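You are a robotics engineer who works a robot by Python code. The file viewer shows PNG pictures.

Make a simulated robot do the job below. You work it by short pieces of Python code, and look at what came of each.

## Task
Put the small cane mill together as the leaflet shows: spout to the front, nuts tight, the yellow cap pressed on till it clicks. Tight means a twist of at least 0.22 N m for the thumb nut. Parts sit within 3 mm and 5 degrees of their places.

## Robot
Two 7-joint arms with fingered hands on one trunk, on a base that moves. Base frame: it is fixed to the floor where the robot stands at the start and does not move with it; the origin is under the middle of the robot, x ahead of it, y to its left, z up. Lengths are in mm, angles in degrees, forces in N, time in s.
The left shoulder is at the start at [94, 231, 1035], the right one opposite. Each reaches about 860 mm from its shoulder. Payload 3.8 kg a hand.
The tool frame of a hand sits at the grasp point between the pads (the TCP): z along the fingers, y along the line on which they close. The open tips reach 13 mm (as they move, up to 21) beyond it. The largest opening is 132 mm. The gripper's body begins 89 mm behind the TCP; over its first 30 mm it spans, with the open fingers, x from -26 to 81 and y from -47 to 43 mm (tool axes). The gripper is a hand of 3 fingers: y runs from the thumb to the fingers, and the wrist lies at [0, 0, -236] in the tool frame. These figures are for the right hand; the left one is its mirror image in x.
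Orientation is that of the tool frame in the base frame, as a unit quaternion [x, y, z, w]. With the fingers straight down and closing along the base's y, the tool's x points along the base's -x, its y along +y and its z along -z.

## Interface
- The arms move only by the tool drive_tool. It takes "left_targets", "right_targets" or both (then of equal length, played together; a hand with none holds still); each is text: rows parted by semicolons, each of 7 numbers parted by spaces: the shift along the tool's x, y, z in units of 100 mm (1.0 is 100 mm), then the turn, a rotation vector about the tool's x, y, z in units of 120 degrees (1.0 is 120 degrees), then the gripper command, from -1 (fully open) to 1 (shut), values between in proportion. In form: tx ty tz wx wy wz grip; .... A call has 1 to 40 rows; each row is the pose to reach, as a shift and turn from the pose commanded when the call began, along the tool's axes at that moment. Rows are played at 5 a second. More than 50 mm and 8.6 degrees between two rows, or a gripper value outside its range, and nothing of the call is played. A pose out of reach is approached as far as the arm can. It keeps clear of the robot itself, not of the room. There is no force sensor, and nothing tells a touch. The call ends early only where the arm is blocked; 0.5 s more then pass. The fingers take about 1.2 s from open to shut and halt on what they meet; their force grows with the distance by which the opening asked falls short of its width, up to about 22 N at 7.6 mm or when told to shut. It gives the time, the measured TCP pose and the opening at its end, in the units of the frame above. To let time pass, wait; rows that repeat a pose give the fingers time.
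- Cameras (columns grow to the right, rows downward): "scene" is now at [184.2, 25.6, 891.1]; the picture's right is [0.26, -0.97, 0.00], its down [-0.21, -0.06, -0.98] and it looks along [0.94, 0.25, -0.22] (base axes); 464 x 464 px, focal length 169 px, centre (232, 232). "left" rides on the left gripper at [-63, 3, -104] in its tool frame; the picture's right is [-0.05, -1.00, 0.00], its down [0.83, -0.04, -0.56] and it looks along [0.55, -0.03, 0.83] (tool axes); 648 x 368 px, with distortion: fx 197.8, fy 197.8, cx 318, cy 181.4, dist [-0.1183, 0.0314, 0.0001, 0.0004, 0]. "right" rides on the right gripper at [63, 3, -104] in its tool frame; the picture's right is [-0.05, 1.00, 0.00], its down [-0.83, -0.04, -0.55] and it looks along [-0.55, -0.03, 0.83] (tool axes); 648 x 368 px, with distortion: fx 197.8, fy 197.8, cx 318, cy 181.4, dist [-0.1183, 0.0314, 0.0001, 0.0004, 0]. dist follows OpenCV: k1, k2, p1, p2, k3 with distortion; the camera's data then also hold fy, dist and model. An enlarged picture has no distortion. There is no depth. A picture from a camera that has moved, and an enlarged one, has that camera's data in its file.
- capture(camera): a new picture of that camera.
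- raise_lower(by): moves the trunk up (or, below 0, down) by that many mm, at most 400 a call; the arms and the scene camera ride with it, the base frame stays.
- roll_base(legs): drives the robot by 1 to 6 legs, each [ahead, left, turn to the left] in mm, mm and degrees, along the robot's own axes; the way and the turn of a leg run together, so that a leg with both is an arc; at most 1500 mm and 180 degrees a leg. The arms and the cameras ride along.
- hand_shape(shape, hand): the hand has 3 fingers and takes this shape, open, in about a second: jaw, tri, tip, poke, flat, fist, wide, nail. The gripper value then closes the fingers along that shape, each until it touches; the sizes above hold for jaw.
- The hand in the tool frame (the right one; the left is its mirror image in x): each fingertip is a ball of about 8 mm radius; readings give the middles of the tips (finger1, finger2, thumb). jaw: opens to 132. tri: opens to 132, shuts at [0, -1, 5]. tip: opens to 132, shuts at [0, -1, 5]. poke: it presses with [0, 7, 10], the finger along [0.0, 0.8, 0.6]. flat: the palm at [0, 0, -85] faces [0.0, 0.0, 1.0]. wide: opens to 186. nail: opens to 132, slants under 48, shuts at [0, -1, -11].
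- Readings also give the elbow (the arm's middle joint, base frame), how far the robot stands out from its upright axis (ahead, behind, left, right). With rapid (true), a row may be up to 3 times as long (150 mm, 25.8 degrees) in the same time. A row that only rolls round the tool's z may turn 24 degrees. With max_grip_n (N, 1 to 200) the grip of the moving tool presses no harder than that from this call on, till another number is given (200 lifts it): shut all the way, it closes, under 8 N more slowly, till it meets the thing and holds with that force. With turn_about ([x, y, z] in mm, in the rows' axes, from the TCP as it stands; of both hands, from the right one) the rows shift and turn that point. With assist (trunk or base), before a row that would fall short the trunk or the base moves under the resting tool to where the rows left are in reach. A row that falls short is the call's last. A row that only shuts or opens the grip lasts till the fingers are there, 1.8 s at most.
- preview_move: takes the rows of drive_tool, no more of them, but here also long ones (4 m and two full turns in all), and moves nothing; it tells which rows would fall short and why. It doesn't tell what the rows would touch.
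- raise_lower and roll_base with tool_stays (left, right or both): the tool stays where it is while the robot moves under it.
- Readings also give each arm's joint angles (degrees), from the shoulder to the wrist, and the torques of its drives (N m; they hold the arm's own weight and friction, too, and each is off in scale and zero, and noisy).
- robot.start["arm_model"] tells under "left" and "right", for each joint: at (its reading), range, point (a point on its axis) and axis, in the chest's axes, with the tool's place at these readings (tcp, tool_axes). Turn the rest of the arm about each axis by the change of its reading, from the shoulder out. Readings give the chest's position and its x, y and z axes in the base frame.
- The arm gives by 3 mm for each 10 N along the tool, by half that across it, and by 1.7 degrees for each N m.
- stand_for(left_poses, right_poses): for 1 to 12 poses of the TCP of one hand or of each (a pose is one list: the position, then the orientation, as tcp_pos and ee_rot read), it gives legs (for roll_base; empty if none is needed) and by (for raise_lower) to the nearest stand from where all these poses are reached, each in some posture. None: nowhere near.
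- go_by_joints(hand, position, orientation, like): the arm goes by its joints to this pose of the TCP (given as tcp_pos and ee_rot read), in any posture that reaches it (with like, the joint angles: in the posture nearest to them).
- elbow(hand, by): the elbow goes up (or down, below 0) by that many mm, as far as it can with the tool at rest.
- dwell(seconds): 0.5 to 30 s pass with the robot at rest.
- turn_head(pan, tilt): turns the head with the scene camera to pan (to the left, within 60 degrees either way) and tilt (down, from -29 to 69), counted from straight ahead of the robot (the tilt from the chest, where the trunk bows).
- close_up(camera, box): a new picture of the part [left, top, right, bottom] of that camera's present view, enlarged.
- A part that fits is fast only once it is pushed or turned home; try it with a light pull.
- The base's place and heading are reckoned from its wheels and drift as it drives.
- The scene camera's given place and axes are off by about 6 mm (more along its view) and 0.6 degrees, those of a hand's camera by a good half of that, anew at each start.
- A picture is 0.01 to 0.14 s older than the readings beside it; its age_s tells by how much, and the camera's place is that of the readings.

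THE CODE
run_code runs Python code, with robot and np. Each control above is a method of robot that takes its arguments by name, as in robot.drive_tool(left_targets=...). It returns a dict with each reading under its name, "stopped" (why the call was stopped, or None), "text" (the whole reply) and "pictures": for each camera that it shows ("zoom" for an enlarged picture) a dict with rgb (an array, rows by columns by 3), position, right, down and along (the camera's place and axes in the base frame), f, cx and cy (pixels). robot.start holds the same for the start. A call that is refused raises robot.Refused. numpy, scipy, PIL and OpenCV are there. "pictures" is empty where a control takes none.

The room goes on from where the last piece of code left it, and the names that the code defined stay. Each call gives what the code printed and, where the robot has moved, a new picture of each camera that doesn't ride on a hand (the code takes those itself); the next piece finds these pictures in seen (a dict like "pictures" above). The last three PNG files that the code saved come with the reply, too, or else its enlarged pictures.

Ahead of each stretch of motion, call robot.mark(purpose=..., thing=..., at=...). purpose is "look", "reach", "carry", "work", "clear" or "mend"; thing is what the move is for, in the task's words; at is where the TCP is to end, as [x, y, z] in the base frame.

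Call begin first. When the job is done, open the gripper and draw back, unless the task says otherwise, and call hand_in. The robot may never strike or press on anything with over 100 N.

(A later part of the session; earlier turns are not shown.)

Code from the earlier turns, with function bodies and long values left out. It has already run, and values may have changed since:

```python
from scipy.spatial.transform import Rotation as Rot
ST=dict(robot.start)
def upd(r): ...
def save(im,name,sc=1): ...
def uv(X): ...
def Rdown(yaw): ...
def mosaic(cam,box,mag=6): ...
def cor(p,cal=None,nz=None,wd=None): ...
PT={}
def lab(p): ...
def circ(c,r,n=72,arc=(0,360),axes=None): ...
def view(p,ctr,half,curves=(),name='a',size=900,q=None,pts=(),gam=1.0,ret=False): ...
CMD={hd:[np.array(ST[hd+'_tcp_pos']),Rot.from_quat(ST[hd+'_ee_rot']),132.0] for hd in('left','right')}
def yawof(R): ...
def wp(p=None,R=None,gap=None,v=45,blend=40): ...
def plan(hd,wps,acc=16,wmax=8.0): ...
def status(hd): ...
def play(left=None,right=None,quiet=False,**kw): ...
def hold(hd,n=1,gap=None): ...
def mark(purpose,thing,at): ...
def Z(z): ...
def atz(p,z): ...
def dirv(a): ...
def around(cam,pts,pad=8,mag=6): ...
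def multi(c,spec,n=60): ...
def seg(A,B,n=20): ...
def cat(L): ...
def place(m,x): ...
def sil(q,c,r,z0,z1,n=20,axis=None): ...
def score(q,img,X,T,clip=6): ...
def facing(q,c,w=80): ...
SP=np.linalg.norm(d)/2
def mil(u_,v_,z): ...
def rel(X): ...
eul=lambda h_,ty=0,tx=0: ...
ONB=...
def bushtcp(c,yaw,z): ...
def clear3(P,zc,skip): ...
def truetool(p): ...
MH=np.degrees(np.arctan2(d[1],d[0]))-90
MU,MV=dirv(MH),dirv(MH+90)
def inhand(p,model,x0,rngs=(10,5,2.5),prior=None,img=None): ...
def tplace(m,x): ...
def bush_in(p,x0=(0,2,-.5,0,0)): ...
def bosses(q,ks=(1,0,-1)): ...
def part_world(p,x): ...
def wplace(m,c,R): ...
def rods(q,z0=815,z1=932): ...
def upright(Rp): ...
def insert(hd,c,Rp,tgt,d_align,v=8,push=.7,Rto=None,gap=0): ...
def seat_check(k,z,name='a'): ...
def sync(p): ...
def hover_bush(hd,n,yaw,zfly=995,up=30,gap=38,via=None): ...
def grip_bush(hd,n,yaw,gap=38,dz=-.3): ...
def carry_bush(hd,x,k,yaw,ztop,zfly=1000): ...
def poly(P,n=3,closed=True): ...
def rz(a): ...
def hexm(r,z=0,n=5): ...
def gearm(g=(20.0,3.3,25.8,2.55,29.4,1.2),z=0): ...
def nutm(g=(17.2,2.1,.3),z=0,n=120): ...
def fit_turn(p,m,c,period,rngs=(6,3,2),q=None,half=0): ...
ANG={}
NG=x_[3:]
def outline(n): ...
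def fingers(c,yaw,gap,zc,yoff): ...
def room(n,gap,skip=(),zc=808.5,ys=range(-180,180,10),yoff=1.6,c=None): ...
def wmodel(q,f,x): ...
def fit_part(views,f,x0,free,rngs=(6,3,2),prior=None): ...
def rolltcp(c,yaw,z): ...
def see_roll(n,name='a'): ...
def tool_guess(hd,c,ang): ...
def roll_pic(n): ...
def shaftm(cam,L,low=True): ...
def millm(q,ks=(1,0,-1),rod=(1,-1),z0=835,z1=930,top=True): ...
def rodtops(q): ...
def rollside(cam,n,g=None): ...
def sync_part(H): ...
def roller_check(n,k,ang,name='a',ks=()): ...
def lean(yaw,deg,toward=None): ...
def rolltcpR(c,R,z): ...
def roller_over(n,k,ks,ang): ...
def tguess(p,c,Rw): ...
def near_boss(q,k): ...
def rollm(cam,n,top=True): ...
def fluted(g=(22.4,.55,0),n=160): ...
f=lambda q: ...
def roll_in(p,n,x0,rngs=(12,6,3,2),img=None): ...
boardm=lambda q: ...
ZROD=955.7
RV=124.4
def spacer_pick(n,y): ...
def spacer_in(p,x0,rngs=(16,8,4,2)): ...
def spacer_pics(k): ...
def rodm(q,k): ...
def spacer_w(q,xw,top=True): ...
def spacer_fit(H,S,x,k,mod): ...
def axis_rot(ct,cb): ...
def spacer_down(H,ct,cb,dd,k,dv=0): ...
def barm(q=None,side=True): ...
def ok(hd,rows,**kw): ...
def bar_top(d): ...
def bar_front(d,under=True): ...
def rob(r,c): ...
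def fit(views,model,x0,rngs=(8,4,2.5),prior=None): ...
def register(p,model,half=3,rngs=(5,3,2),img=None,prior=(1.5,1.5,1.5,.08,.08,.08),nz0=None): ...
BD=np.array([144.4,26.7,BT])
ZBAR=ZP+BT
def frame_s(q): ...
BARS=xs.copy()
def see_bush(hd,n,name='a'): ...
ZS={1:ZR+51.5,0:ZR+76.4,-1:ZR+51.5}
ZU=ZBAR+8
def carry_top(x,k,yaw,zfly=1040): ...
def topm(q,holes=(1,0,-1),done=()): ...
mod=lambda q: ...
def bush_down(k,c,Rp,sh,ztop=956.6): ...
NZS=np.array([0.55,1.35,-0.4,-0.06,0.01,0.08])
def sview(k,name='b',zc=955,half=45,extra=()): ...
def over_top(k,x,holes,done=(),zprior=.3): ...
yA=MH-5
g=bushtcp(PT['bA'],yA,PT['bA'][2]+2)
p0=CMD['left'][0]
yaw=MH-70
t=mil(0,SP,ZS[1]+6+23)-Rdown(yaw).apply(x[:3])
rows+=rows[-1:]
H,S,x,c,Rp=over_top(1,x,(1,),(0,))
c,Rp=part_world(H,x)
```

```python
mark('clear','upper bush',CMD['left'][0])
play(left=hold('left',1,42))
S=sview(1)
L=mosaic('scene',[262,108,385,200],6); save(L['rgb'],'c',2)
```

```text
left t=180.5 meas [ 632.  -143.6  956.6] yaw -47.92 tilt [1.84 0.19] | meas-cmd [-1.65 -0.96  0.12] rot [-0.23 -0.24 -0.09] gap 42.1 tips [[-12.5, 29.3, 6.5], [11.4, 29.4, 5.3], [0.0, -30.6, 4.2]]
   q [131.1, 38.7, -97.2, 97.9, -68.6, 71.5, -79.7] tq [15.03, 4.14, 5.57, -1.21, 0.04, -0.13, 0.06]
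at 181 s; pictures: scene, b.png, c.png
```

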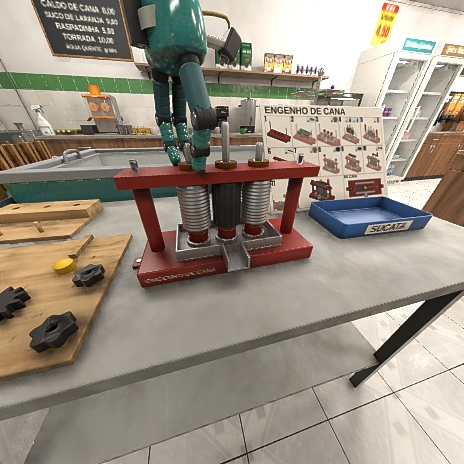

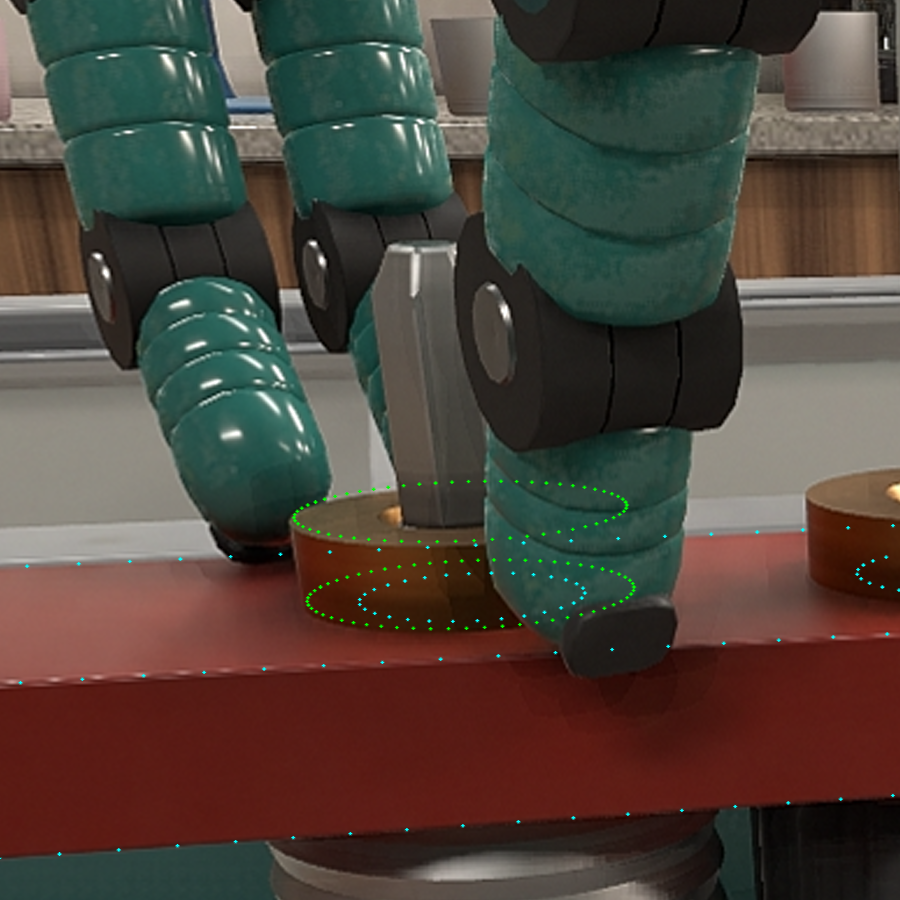

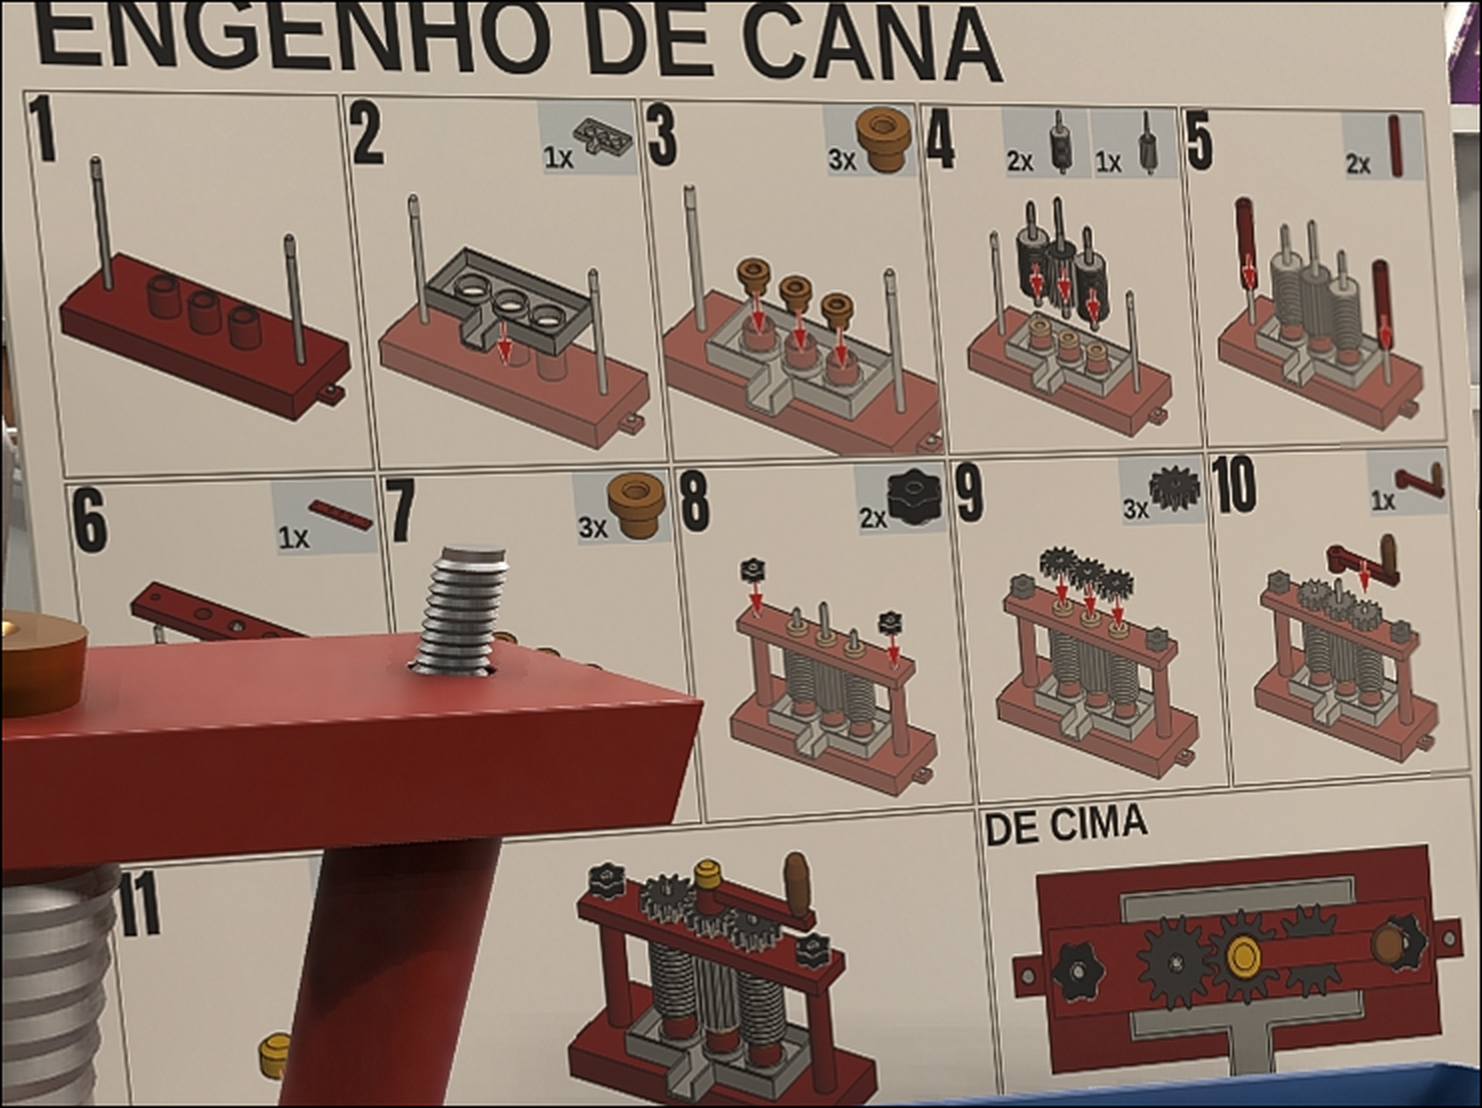

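```python
yN=ANG['n2']+60
def nutmod(n): return cat([place(nutm(NG),[*PT[n],ANG[n]])])
p0=CMD['left'][0]; g=PT['n2']+Z(1)
mark('reach','thumb nut',g)
rows=plan('left',[wp(atz(p0,985),CMD['left'][1],42,v=30,blend=8),wp(mil(0,62,1003),None,None,blend=15),wp(mil(-25,215,995),None,None,blend=60),wp(atz(g,880),yN,48,blend=20),wp(atz(g,845),yN,48,v=35)],wmax=8.4)
rows+=rows[-1:]
print(len(rows),[(np.round(rel(r[0])),round(yawof(r[1])-MH)) for r in rows]); ok('left',rows); play(left=rows)
def see_nut(n):
    H=around('left',[PT[n]+[a,b,0] for a in(-25,25) for b in(-25,25)],3,4)
    register(H,lambda q:nutmod(n),half=6,prior=(2.5,2.5,1.0,.03,.03,.03))
    xx,i=fit_turn(H,nutm(NG),PT[n],60); print(xx-[*PT[n],ANG[n]%60],i['inl']); sync(H)
    view(H,PT[n],45,[nutmod(n)],'a',gam=.6); return H
H=see_nut('n2')
```

```text
22 [(array([ -1.,  50., 969.]), -70), (array([ -1.,  53., 989.]), -68), (array([  -0.,   62., 1000.]), -60), (array([  -3.,   78., 1002.]), -52), (array([  -5.,   94., 1001.]), -43), (array([  -8.,  111., 1000.]), -35), (array([ -11.,  128., 1000.]), -27), (array([-13., 144., 999.]), -18), (array([-16., 161., 998.]), -10), (array([-19., 176., 995.]), -2), (array([-21., 189., 991.]), 7), (array([-23., 199., 983.]), 15), (array([-25., 208., 974.]), 23), (array([-27., 214., 962.]), 32), (array([-28., 217., 948.]), 40), (array([-29., 219., 932.]), 48), (array([-30., 220., 915.]), 56), (array([-31., 221., 898.]), 65), (array([-32., 221., 882.]), 73), (array([-33., 222., 858.]), 74), (array([-33., 222., 845.]), 74), (array([-33., 222., 845.]), 74)]
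left t=185.2 meas [538.3   3.4 845.5] yaw 95.91 tilt [ 0.09 -0.08] | meas-cmd [-1.07 -0.92  0.5 ] rot [-0.08 -0.09  0.01] gap 47.0 tips [[-11.3, 32.5, 6.1], [11.8, 32.5, 5.2], [0.8, -33.1, 3.5]]
   q [131.8, 57.3, -125.0, 119.6, -79.9, 48.5, 59.7] tq [12.79, 1.43, 4.25, -0.16, 0.04, -0.14, 0.03]
register left [-0.99  0.41 -0.28 -0.   -0.   -0.  ] inl 0.68
[0.02 0.02 0.   0.62] 0.72
sync left [-1.9   0.74 -0.92] [-0.22 -0.13 -0.03] -> [-0.01  0.02  0.01]
at 185 s; pictures: scene, a.png
```

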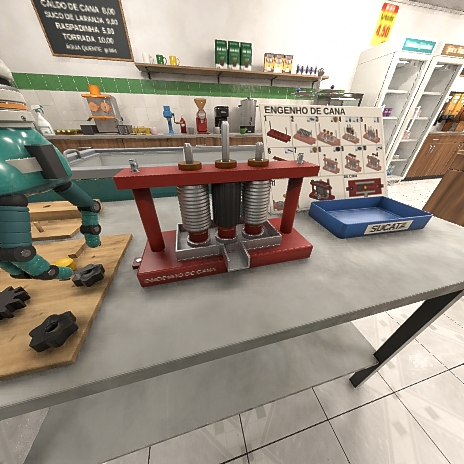

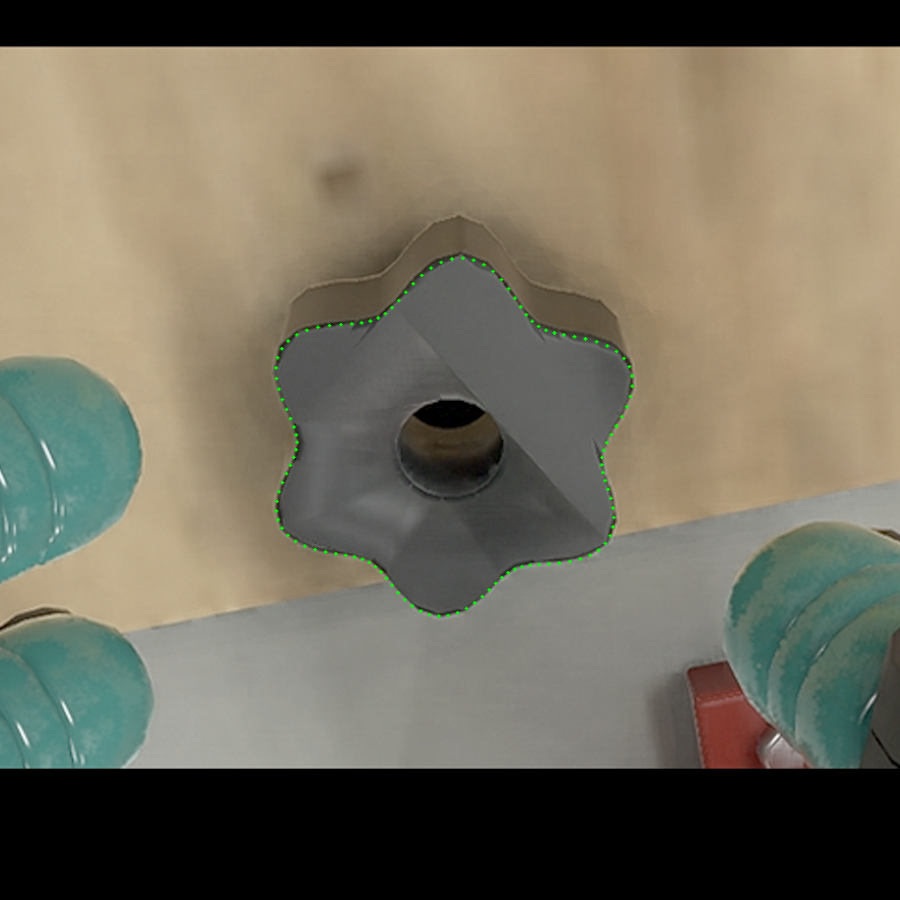

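```python
def nut_in(p,x0):
    m=cat([nutm(NG),multi([0,0,0],[(5.3,0)],30)])
    x,i,q=inhand(p,lambda q,x:tplace(m,x),x0,(16,8,4,2.5),prior=[3,3,3,4,4,6]); print('nut in tool',x,i['inl'],i['med']); return x,tplace(m,x),q
def grip_nut(n,yaw,gap=46,dz=1.2):
    g=PT[n]+Z(dz)
    play(left=plan('left',[wp(g+Z(16),yaw,gap,v=20,blend=6),wp(g,yaw,gap,v=14)]),quiet=True)
    play(left=hold('left',1,0))
    G=around('left',[PT[n]+[a,b,0] for a in(-24,24) for b in(-24,24)],3,4); x,m,q=nut_in(G,[0,0,dz,0,0,0]); view(G,x[:3],38,[m],'a',q=q,gam=.6); return x
x=grip_nut('n2',yN,gap=48)
S=around('scene',[PT['n2']+[a,b,z] for a in(-30,30) for b in(-30,30) for z in(-20,30)],4); S['nz']=NZS; view(S,PT['n2'],45,[],'b',gam=.7)
```

```text
left t=187.6 meas [539.6   2.7 809. ] yaw 95.84 tilt [ 0.17 -0.15] | meas-cmd [ 0.23 -1.62  0.48] rot [-0.15 -0.17 -0.07] gap 28.5 tips [[-11.7, 21.6, 5.6], [11.7, 22.2, 4.8], [-0.2, -23.0, 3.8]]
   q [127.3, 54.3, -125.9, 117.5, -84.6, 45.4, 62.3] tq [13.42, 1.95, 4.12, -0.13, 0.04, -0.13, 0.09]
nut in tool [ 1.03 -0.4   0.42  1.1  -1.32 -0.29] 0.65 0.23
at 188 s; pictures: scene, a.png, b.png
```

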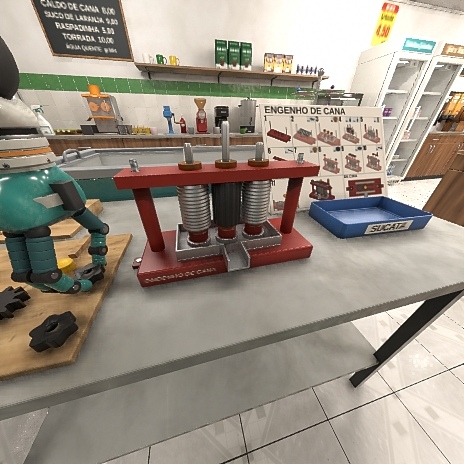

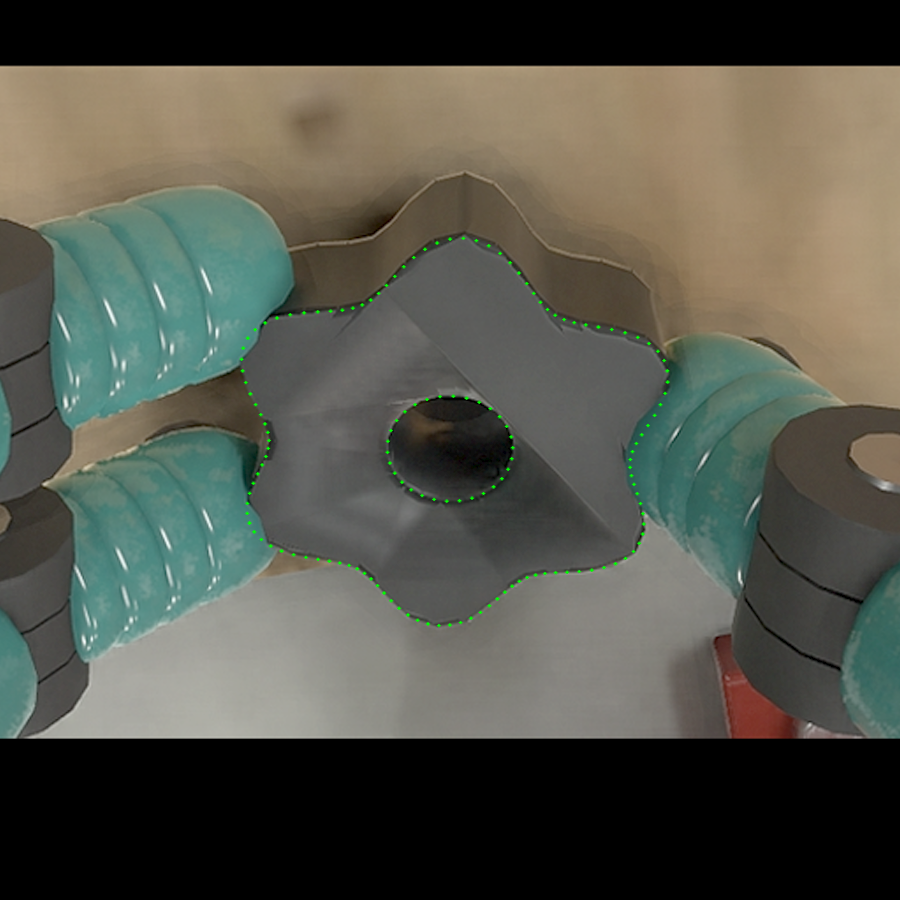

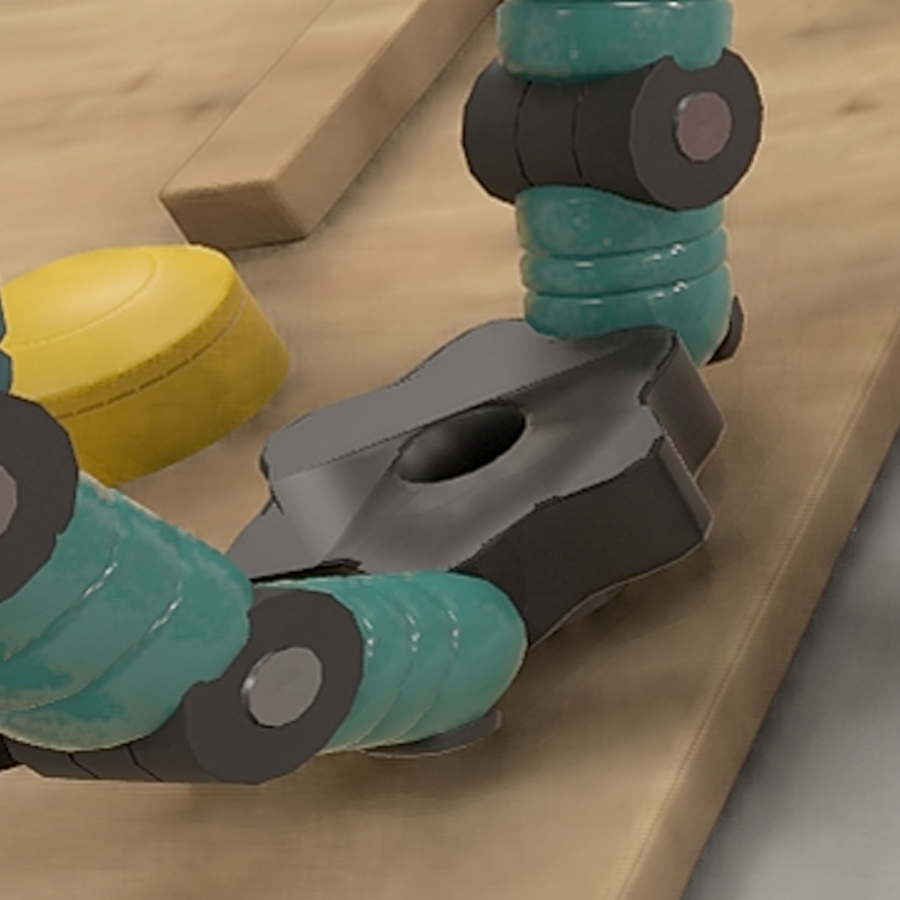

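```python
ONB.pop('n2',None)
yaw=MH+150; p0=CMD['left'][0]; t=mil(0,-RV,ZROD+6+18)-Rdown(yaw).apply(x[:3])
rows=plan('left',[wp(p0+Z(25),CMD['left'][1],0,v=25,blend=10),wp(atz(p0,1036),None,0,blend=70),wp(atz(t,1036),yaw,0,blend=40),wp(t,yaw,0,v=30)]); rows+=rows[-1:]
mark('carry','thumb nut',mil(0,-RV,ZROD+12)); print(len(rows),[np.round(rel(r[0])) for r in rows]); ok('left',rows); play(left=rows)
def barm(q,k,done=(1,0,-1)):
    L_,W_,T_=BD
    return cat([place(cat([seg([s_*W_,-L_,0],[s_*W_,L_,0],90) for s_ in(1,-1)]+[seg([-W_,k*L_,0],[W_,k*L_,0],25)]),BARS)]+[multi(mil(0,j*SP-.4,ZU),[(16.47,0)]) for j in done])
def over_rod(k,x):
    P=CMD['left'][0]
    H=around('left',[mil(a,k*b,ZBAR) for a in(-30,30) for b in(30,150)]+[P+[a,b,0] for a in(-22,22) for b in(-22,22)],4,4)
    x,m,q=nut_in(H,x); mod=lambda q:barm(q,k,(k,)); register(H,mod,half=5,prior=(2,2,.3,.06,.06,.1))
    c,Rp=part_world(H,x); print('nut bottom',rel(c+Rp.apply([0,0,-18])),'top',rel(c),Rp.apply([0,0,1]))
    S=around('scene',[mil(a,j,zz) for j in(150,-150) for zz in(820,1000) for a in(0,)],4)
    register(S,lambda q:cat([frame_s(q),place(bar_front(BD,False),BARS)]),half=0,rngs=(6,3,2),prior=(1,1,1,.06,.06,.06),nz0=NZS)
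    view(H,mil(0,k*(RV-25),ZBAR+20),80,[mod(cor(H)),wplace(nutm(NG),c,Rp),multi(mil(0,k*RV,ZROD),[(4,0),(5.7,ZBAR-ZROD)],24)],'a',gam=.7)
    view(S,mil(0,k*RV,ZROD+5),35,[wplace(cat([nutm(NG),nutm(NG,-13),multi([0,0,0],[(11,-18)])]),c,Rp),multi(mil(0,k*RV,ZROD),[(4,0)]),place(bar_front(BD,False),BARS)],'b',gam=.7)
    return H,S,x,c,Rp
H,S,x,c,Rp=over_rod(-1,x)
```

```text
17 [array([-33., 222., 821.]), array([-33., 222., 847.]), array([-33., 222., 887.]), array([-33., 222., 932.]), array([-33., 221., 977.]), array([ -31.,  206., 1016.]), array([ -28.,  169., 1035.]), array([ -24.,  124., 1036.]), array([ -20.,   80., 1036.]), array([ -16.,   35., 1036.]), array([ -12.,   -9., 1036.]), array([  -8.,  -54., 1036.]), array([  -4.,  -98., 1036.]), array([  -1., -123., 1020.]), array([  -1., -124.,  993.]), array([  -1., -124.,  980.]), array([  -1., -124.,  980.])]
left t=191.3 meas [ 700.  -304.2  978.6] yaw 172.09 tilt [0.12 0.11] | meas-cmd [ 0.8  -0.11 -1.52] rot [ 0.11 -0.12 -0.09] gap 27.6 tips [[-11.5, 21.5, 4.7], [11.7, 22.2, 4.8], [-0.6, -20.9, 3.8]]
   q [144.7, 4.3, -111.0, 55.7, -39.5, 73.7, 125.8] tq [14.57, 8.31, 2.85, -3.52, 0.08, -0.2, 0.02]
nut in tool [ 1.39 -0.18 -0.    1.28 -1.26 -1.59] 0.54 0.33
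register left [-0.35 -0.52 -0.28 -0.03  0.01  0.11] inl 0.21
nut bottom [   0.11 -123.47  962.37] top [   0.21 -124.02  980.36] [ 0.02 -0.03  1.  ]
register scene [-0.16  1.22  0.04 -0.11  0.02  0.08] inl 0.42
at 191 s; pictures: scene, a.png, b.png
```

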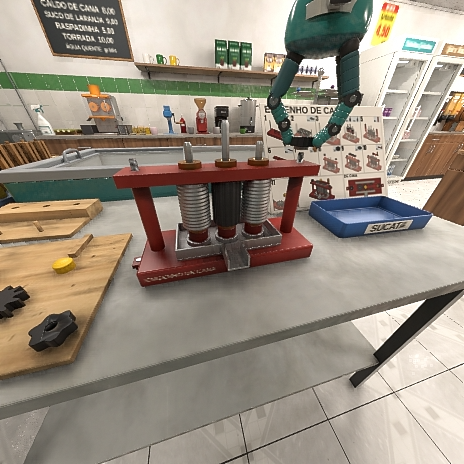

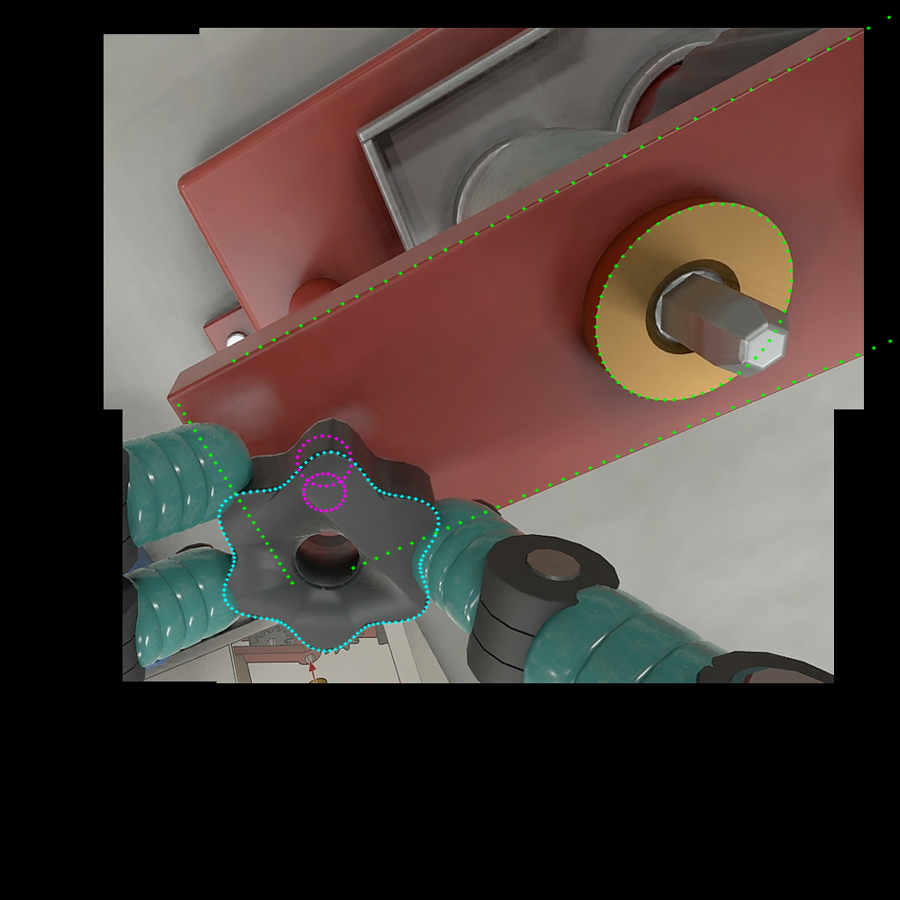

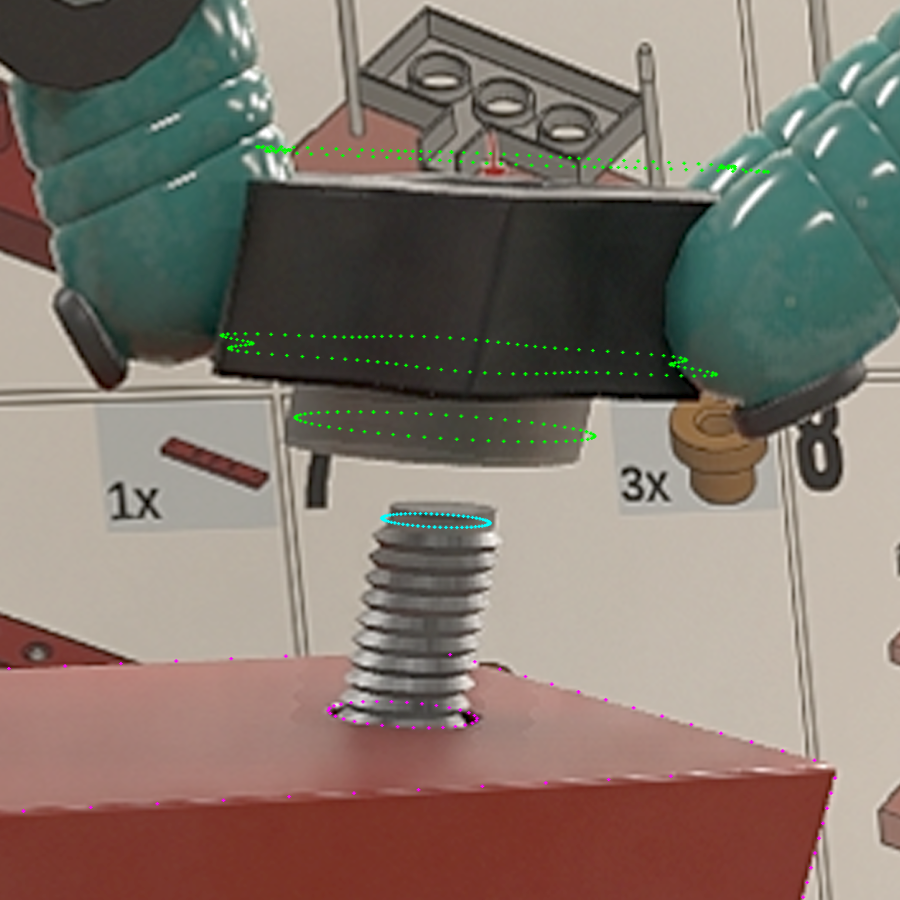

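```python
def nut_side(q,c,Rp):
    """edges of the nut that the scene camera sees: hub silhouette and lower rim, and the near part of the lobed outlines"""
    a=facing(q,c,0)[0]; b=c+Rp.apply([0,0,-18])
    X,T=wplace(nutm(NG),c,Rp); X2,T2=wplace(nutm(NG,-13),c,Rp); d=dirv(a); m=(X-c)@d>12
    return cat([sil(q,b,11,b[2]+.5,b[2]+3.5,8),circ(b,11,30,arc=(a-70,a+70)),(X[m],T[m]),(X2[m],T2[m])])
def nut_both(H,S,x,k):
    c,Rp=part_world(H,x); qs=cor(S); d=c-qs['position']; d[2]=0; d/=np.linalg.norm(d); e=np.array([d[1],-d[0],0])
    best=max(((score(qs,lab(S),*nut_side(qs,c+e*a+Z(b),Rp)),a,b) for a in np.arange(-2.5,2.6,.25) for b in np.arange(-4,4.1,.25)))
    z,i=fit([(qs,lab(S))],lambda z,i:nut_side(qs,c+e*z[0]+Z(z[1]),Rp),best[1:],(4,2.5)); cs=c+e*z[0]+Z(z[1]); print('scene shift',z,i['inl'])
    register(H,lambda q:barm(q,k,(k,)),half=3,prior=(2,2,.02,.06,.06,.1),nz0=[H['nz'][0],H['nz'][1],H['nz'][2]+z[1],0,0,0])
    c,Rp=part_world(H,x); print('hand now',rel(c),'across-view difference to scene',(cs-c)@e)
    dd=e*((cs-c)@e)*.7; H['nz'][:3]+=dd; c,Rp=part_world(H,x); print('nut bottom',rel(c+Rp.apply([0,0,-18])),'top',rel(c))
    view(H,mil(0,k*(RV-25),ZBAR+20),80,[barm(cor(H),k,(k,)),wplace(nutm(NG),c,Rp),multi(mil(0,k*RV,ZROD),[(4,0),(5.7,ZBAR-ZROD)],24)],'a',gam=.7)
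    view(S,mil(0,k*RV,ZROD+5),35,[nut_side(qs,c,Rp),multi(mil(0,k*RV,ZROD),[(4,0)]),place(bar_front(BD,False),BARS)],'b',gam=.7)
    return c,Rp
c,Rp=nut_both(H,S,x,-1)
```

```text
Traceback (most recent call last):
  File "code107", line 9, in nut_both
    z,i=fit([(qs,lab(S))],lambda z,i:nut_side(qs,c+e*z[0]+Z(z[1]),Rp),best[1:],(4,2.5)); cs=c+e*z[0]+Z(z[1]); print('scene shift',z,i['inl'])
        ~~~^^^^^^^^^^^^^^^^^^^^^^^^^^^^^^^^^^^^^^^^^^^^^^^^^^^^^^^^^^^^^^^^^^^^^^^^^^^^
  File "code80", line 13, in fit
    x=least_squares(res,x).x
      ~~~~~~~~~~~~~^^^^^^^
  File "code80", line 12, in <lambda>
    res=lambda x:rob(raw(x),max(.6,rg/5)) if prior is None else np.r_[rob(raw(x),max(.6,rg/5)),(x-xs)/np.array(prior)*1.5]
                     ~~~^^^
  File "code80", line 11, in <lambda>
    raw=lambda x:np.concatenate([(((proj(vw[0],model(x,i)[0])-E[i][0])*E[i][1]).sum(1))[E[i][2]] for i,vw in enumerate(views)])
                                    ~~~~~~~~~~~~~~~~~~~~~~~~~^~~~~~~~
ValueError: operands could not be broadcast together with shapes (108,2) (106,2)
at 191 s; pictures: none, as the robot has not moved
```

```python
def shift_fit(S,m,c,half=(2.5,4)):
    qs=cor(S); d=c-qs['position']; d[2]=0; d/=np.linalg.norm(d); e=np.array([d[1],-d[0],0]); f=lambda z:(m[0]+e*z[0]+Z(z[1]),m[1])
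    best=max(((score(qs,lab(S),*f((a,b))),a,b) for a in np.arange(-half[0],half[0]+.1,.25) for b in np.arange(-half[1],half[1]+.1,.25)))
    z,i=fit([(qs,lab(S))],lambda z,i:f(z),best[1:],(4,2.5)); print('scene shift',z,i['inl']); return z,e
def nut_both(H,S,x,k):
    c,Rp=part_world(H,x); qs=cor(S); z,e=shift_fit(S,nut_side(qs,c,Rp),c); cs=c+e*z[0]+Z(z[1])
    register(H,lambda q:barm(q,k,(k,)),half=3,prior=(2,2,.02,.06,.06,.1),nz0=[H['nz'][0],H['nz'][1],H['nz'][2]+z[1],0,0,0])
    c,Rp=part_world(H,x); print('hand now',rel(c),'across-view difference to scene',(cs-c)@e)
    dd=e*((cs-c)@e)*.7; H['nz'][:3]+=dd; c,Rp=part_world(H,x); print('nut bottom',rel(c+Rp.apply([0,0,-18])),'top',rel(c))
    view(H,mil(0,k*(RV-25),ZBAR+20),80,[barm(cor(H),k,(k,)),wplace(nutm(NG),c,Rp),multi(mil(0,k*RV,ZROD),[(4,0),(5.7,ZBAR-ZROD)],24)],'a',gam=.7)
    view(S,mil(0,k*RV,ZROD+5),35,[nut_side(qs,c,Rp),multi(mil(0,k*RV,ZROD),[(4,0)]),place(bar_front(BD,False),BARS)],'b',gam=.7)
    return c,Rp
c,Rp=nut_both(H,S,x,-1)
```

```text
scene shift [-0.74 -1.85] 0.73
register left [-0.1   0.2  -2.14  0.01  0.02 -0.05] inl 0.26
hand now [   0.63 -123.55  978.5 ] across-view difference to scene -0.10903761183926672
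nut bottom [   0.58 -122.93  960.5 ] top [   0.67 -123.48  978.5 ]
at 191 s; pictures: a.png, b.png
```

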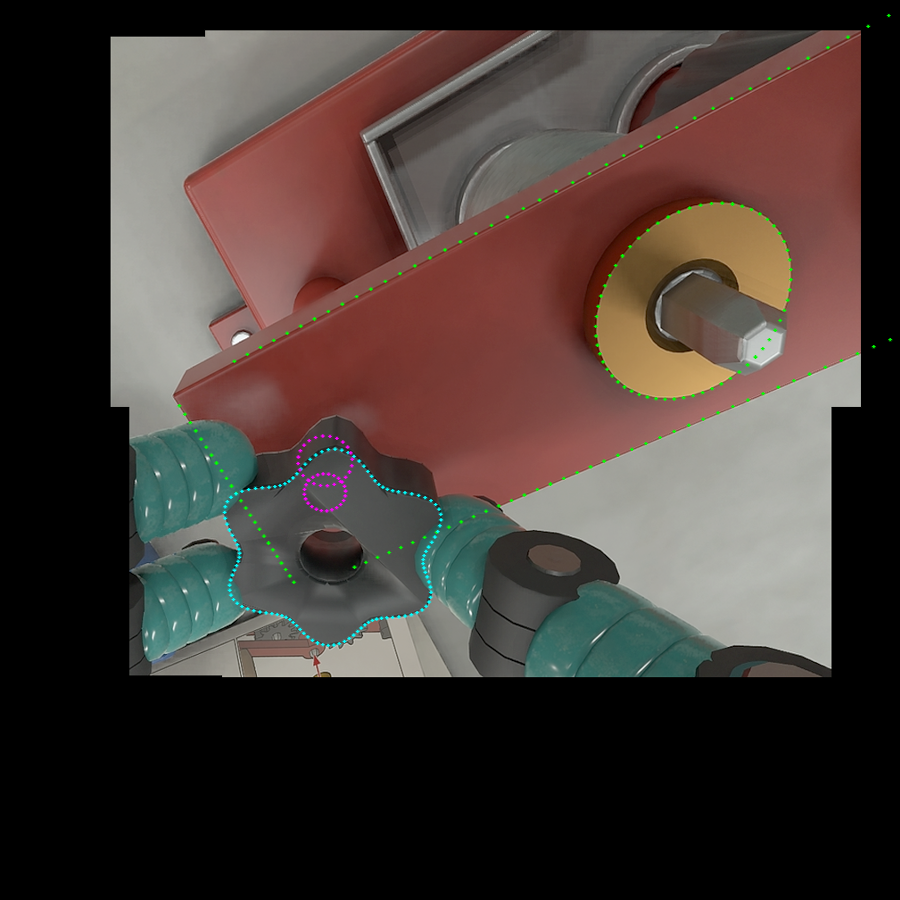

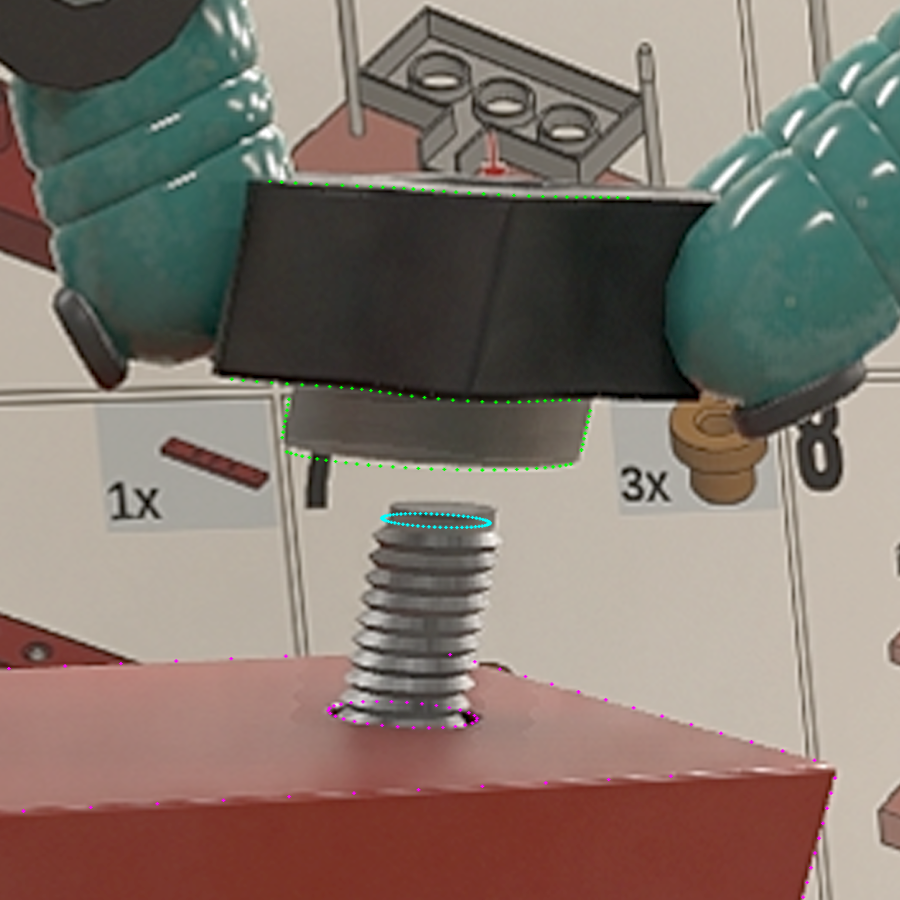

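```python
sync(H)
ROD={-1:mil(-.2,-124.7,956.6),1:mil(0.1,124.1,956.6)}
b=c+Rp.apply([0,0,-12]); p0,R0,_=CMD['left']; d=ROD[-1]-b; d[2]=0
p1=p0+d-Z(1.5); p2=p0+d-Z(8.0)
mark('carry','thumb nut',p2)
play(left=plan('left',[wp(p1,R0,0,v=3,blend=.5),wp(p2,R0,0,v=3)]))
def nutz(k,ctop,name='b',yawn=None,fitit=True):
    S=around('scene',[mil(a,k*RV+j,zz) for j in(-32,32) for zz in(920,990) for a in(-20,20)],4); S['nz']=np.array(NZS,float)
    register(S,lambda q:place(bar_front(BD,False),BARS),half=0,rngs=(6,3,2),prior=(.5,.5,1,.03,.03,.03),nz0=NZS)
    qs=cor(S); m=nut_side(qs,ctop,eul(yawn)); z,e=shift_fit(S,m,ctop,(1.5,4)) if fitit else ((0,0),Z(0))
    print('nut top z',ctop[2]+z[1],'side',z[0])
    view(S,mil(0,k*RV,ZROD+3),35,[(m[0]+e*z[0]+Z(z[1]),m[1]),place(bar_front(BD,False),BARS)],name,gam=.7); return ctop[2]+z[1]
NY=np.degrees(np.arctan2(*Rp.apply([1,0,0])[[1,0]])); print(NY)
nutz(-1,atz(ROD[-1],972),yawn=NY)
```

```text
sync left [-0.06  1.37 -1.63] [ 0.09 -0.12 -0.14] -> [0.03 0.01 0.01]
left t=192.4 meas [ 698.6 -305.7  973.1] yaw 172.09 tilt [0.13 0.22] | meas-cmd [-0.39 -1.2   2.61] rot [ 0.19 -0.14 -0.1 ] gap 26.3 tips [[-12.0, 18.0, 3.6], [11.5, 20.4, 4.6], [0.0, -21.0, 2.1]]
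   q [144.3, 3.7, -111.1, 55.7, -39.7, 73.2, 126.1] tq [14.54, 8.56, 3.38, -3.69, 0.27, -0.59, 0.08]
173.6492316173758
register scene [ 0.36  1.02  0.02 -0.06  0.01  0.07] inl 0.22
scene shift [0.67 0.78] 0.7
nut top z 972.7794133071686 side 0.6723813168658378
at 192 s; pictures: scene, b.png
```

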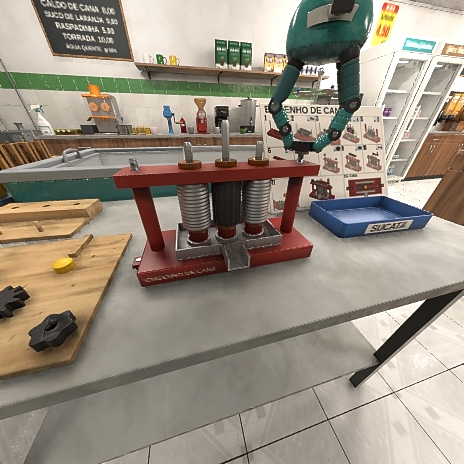

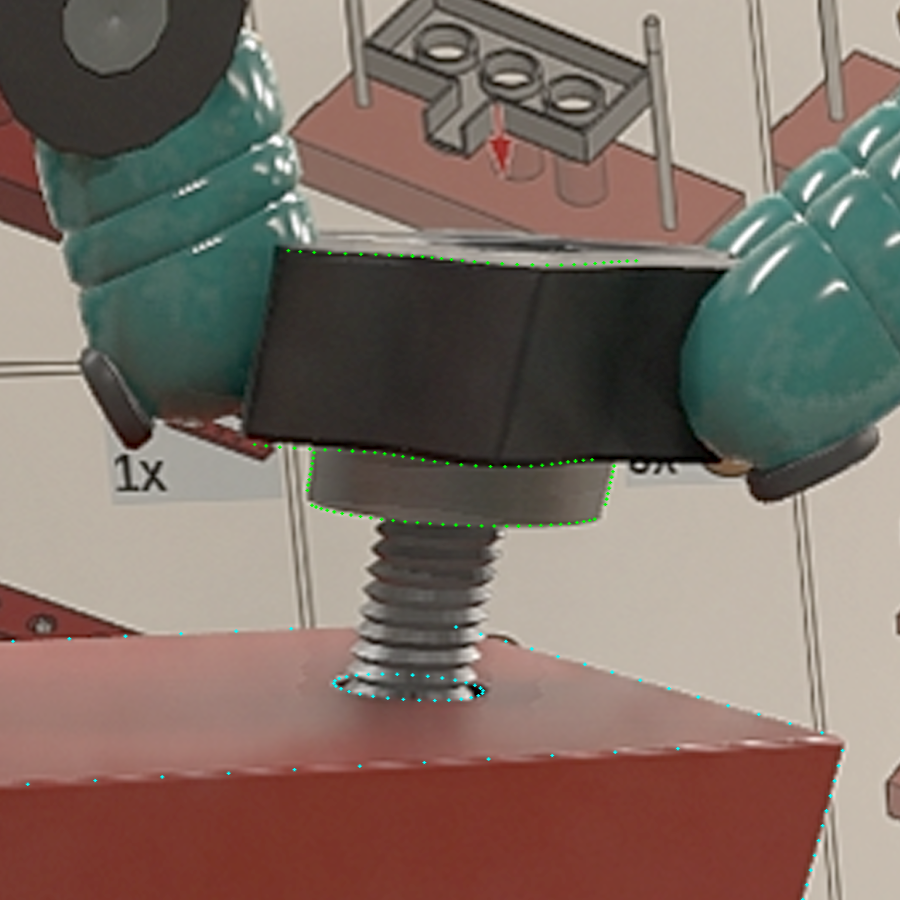

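```python
def twist(hd,deg,about=(0,0),shift=(0,0,0),gap=0,step=23.5,ramp=(8,16),tail=(12,),quiet=False,**kw):
    """roll the tool by deg (clockwise from above if positive) about a point of the tool; shift (base axes) goes with the first row"""
    p,R,_=CMD[hd]; A=abs(deg); ramp=list(ramp); tail=list(tail); rest=A-sum(ramp)-sum(tail)
    st=ramp+[rest/np.ceil(rest/step)]*int(np.ceil(rest/step))+tail if rest>0 else [A/np.ceil(A/min(step,8))]*int(np.ceil(A/min(step,8)))
    an=np.cumsum(st)*np.sign(deg); s=R.inv().apply(np.array(shift,float))/100; ab=np.array([about[0],about[1],0.])
    t='; '.join(' '.join(f'{v:.6f}' for v in [*s,0,0,a/120,np.clip(1-gap/66,-1,1)]) for a in an)
    r=upd(robot.drive_tool(**{hd+'_targets':t},**({'turn_about':[float(v) for v in ab]} if np.any(ab) else {}),**kw))
    Rn=R*Rot.from_euler('z',deg,degrees=True); CMD[hd]=[p+R.apply(ab)+np.array(shift)-Rn.apply(ab),Rn,gap]
    if r['stopped']: print('STOPPED',r['stopped'],r['text']); status(hd); raise RuntimeError('stopped')
    if not quiet: status(hd)
    return r
mark('work','thumb nut',CMD['left'][0])
eR=-(0.589*MU+0.808*MV)
r=twist('left',270,about=(1.3,-.6),shift=-.6*eR)
NY-=270
nutz(-1,atz(ROD[-1],971),yawn=NY)
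```

```text
left t=196.0 meas [ 699.1 -306.9  973.4] yaw -97.87 tilt [ 0.15 -0.17] | meas-cmd [-1.82 -2.03  2.91] rot [-0.2  -0.16 -0.06] gap 26.3 tips [[-12.2, 16.4, 4.3], [11.3, 21.1, 4.6], [-0.4, -19.9, 2.7]]
   q [128.0, 5.2, -81.5, 55.2, -73.2, 87.9, -134.2] tq [14.58, 6.08, 4.17, -0.33, -0.08, -0.12, 0.14]
register scene [ 0.42  1.07  0.01 -0.06  0.01  0.07] inl 0.19
scene shift [-1.41  2.69] 0.34
nut top z 973.6864584686455 side -1.4102107295698805
at 196 s; pictures: scene, b.png
```

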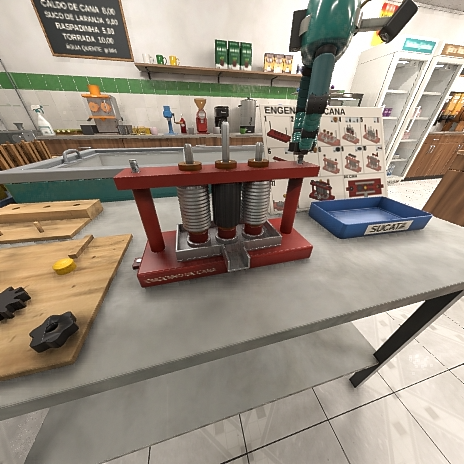

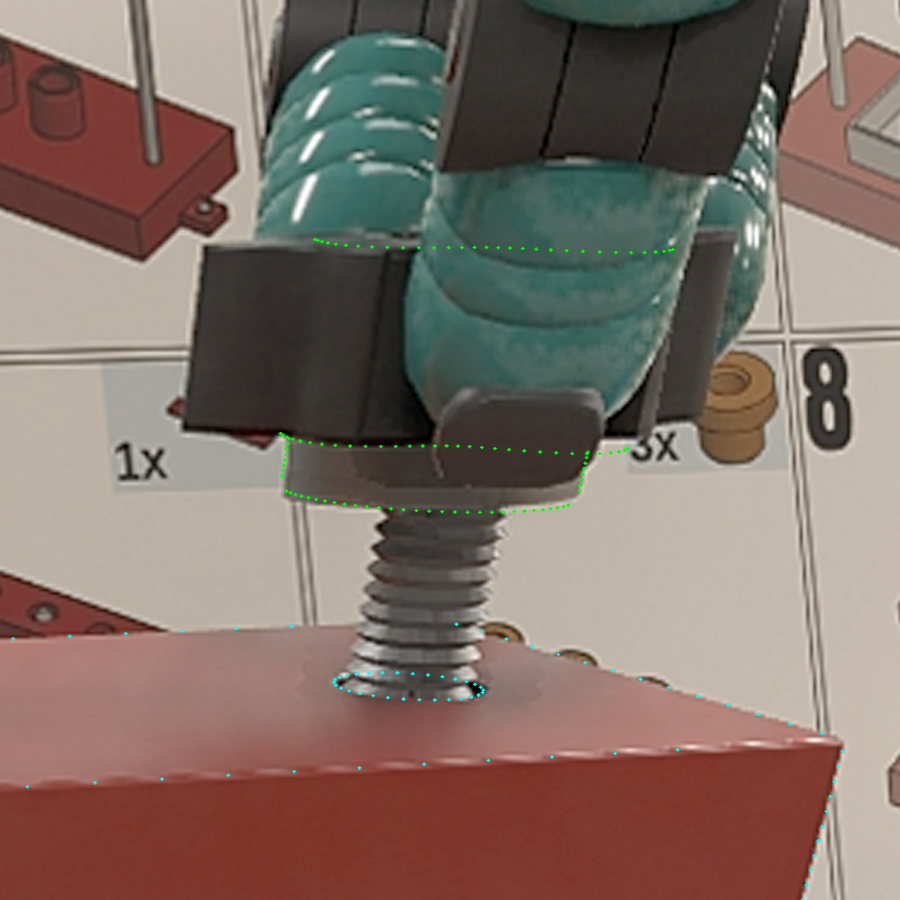

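```python
P=CMD['left'][0]
H=around('left',[mil(a,-b,ZBAR) for a in(-30,30) for b in(75,150)]+[P+[a,b,0] for a in(-22,22) for b in(-22,22)],4,6)
x,m,q=nut_in(H,x); register(H,lambda q:barm(q,-1,()),half=5,prior=(2,2,.3,.06,.06,.1))
c,Rp=part_world(H,x); print('nut bottom',rel(c+Rp.apply([0,0,-18])),'top',rel(c),Rp.apply([0,0,1]), rel(truetool(H)[0]),rel(P))
view(H,mil(0,-RV,ZBAR+20),55,[barm(cor(H),-1,()),wplace(nutm(NG),c,Rp),multi(ROD[-1],[(4,0),(5.7,ZBAR-ZROD)],24)],'a',gam=.6)
view(H,c,12,[],'c',gam=.5)
```

```text
nut in tool [ 3.94 -0.99  2.47 -3.83  5.94  0.05] 0.17 0.36
register left [-1.98  4.05 -0.22 -0.01  0.01  0.04] inl 0.22
nut bottom [   2.23 -118.53  953.53] top [   0.22 -119.46  971.39] [-0.08 -0.09  0.99] [  -0.91 -123.35  973.88] [   0.22 -125.6   970.49]
at 196 s; pictures: a.png, c.png
```

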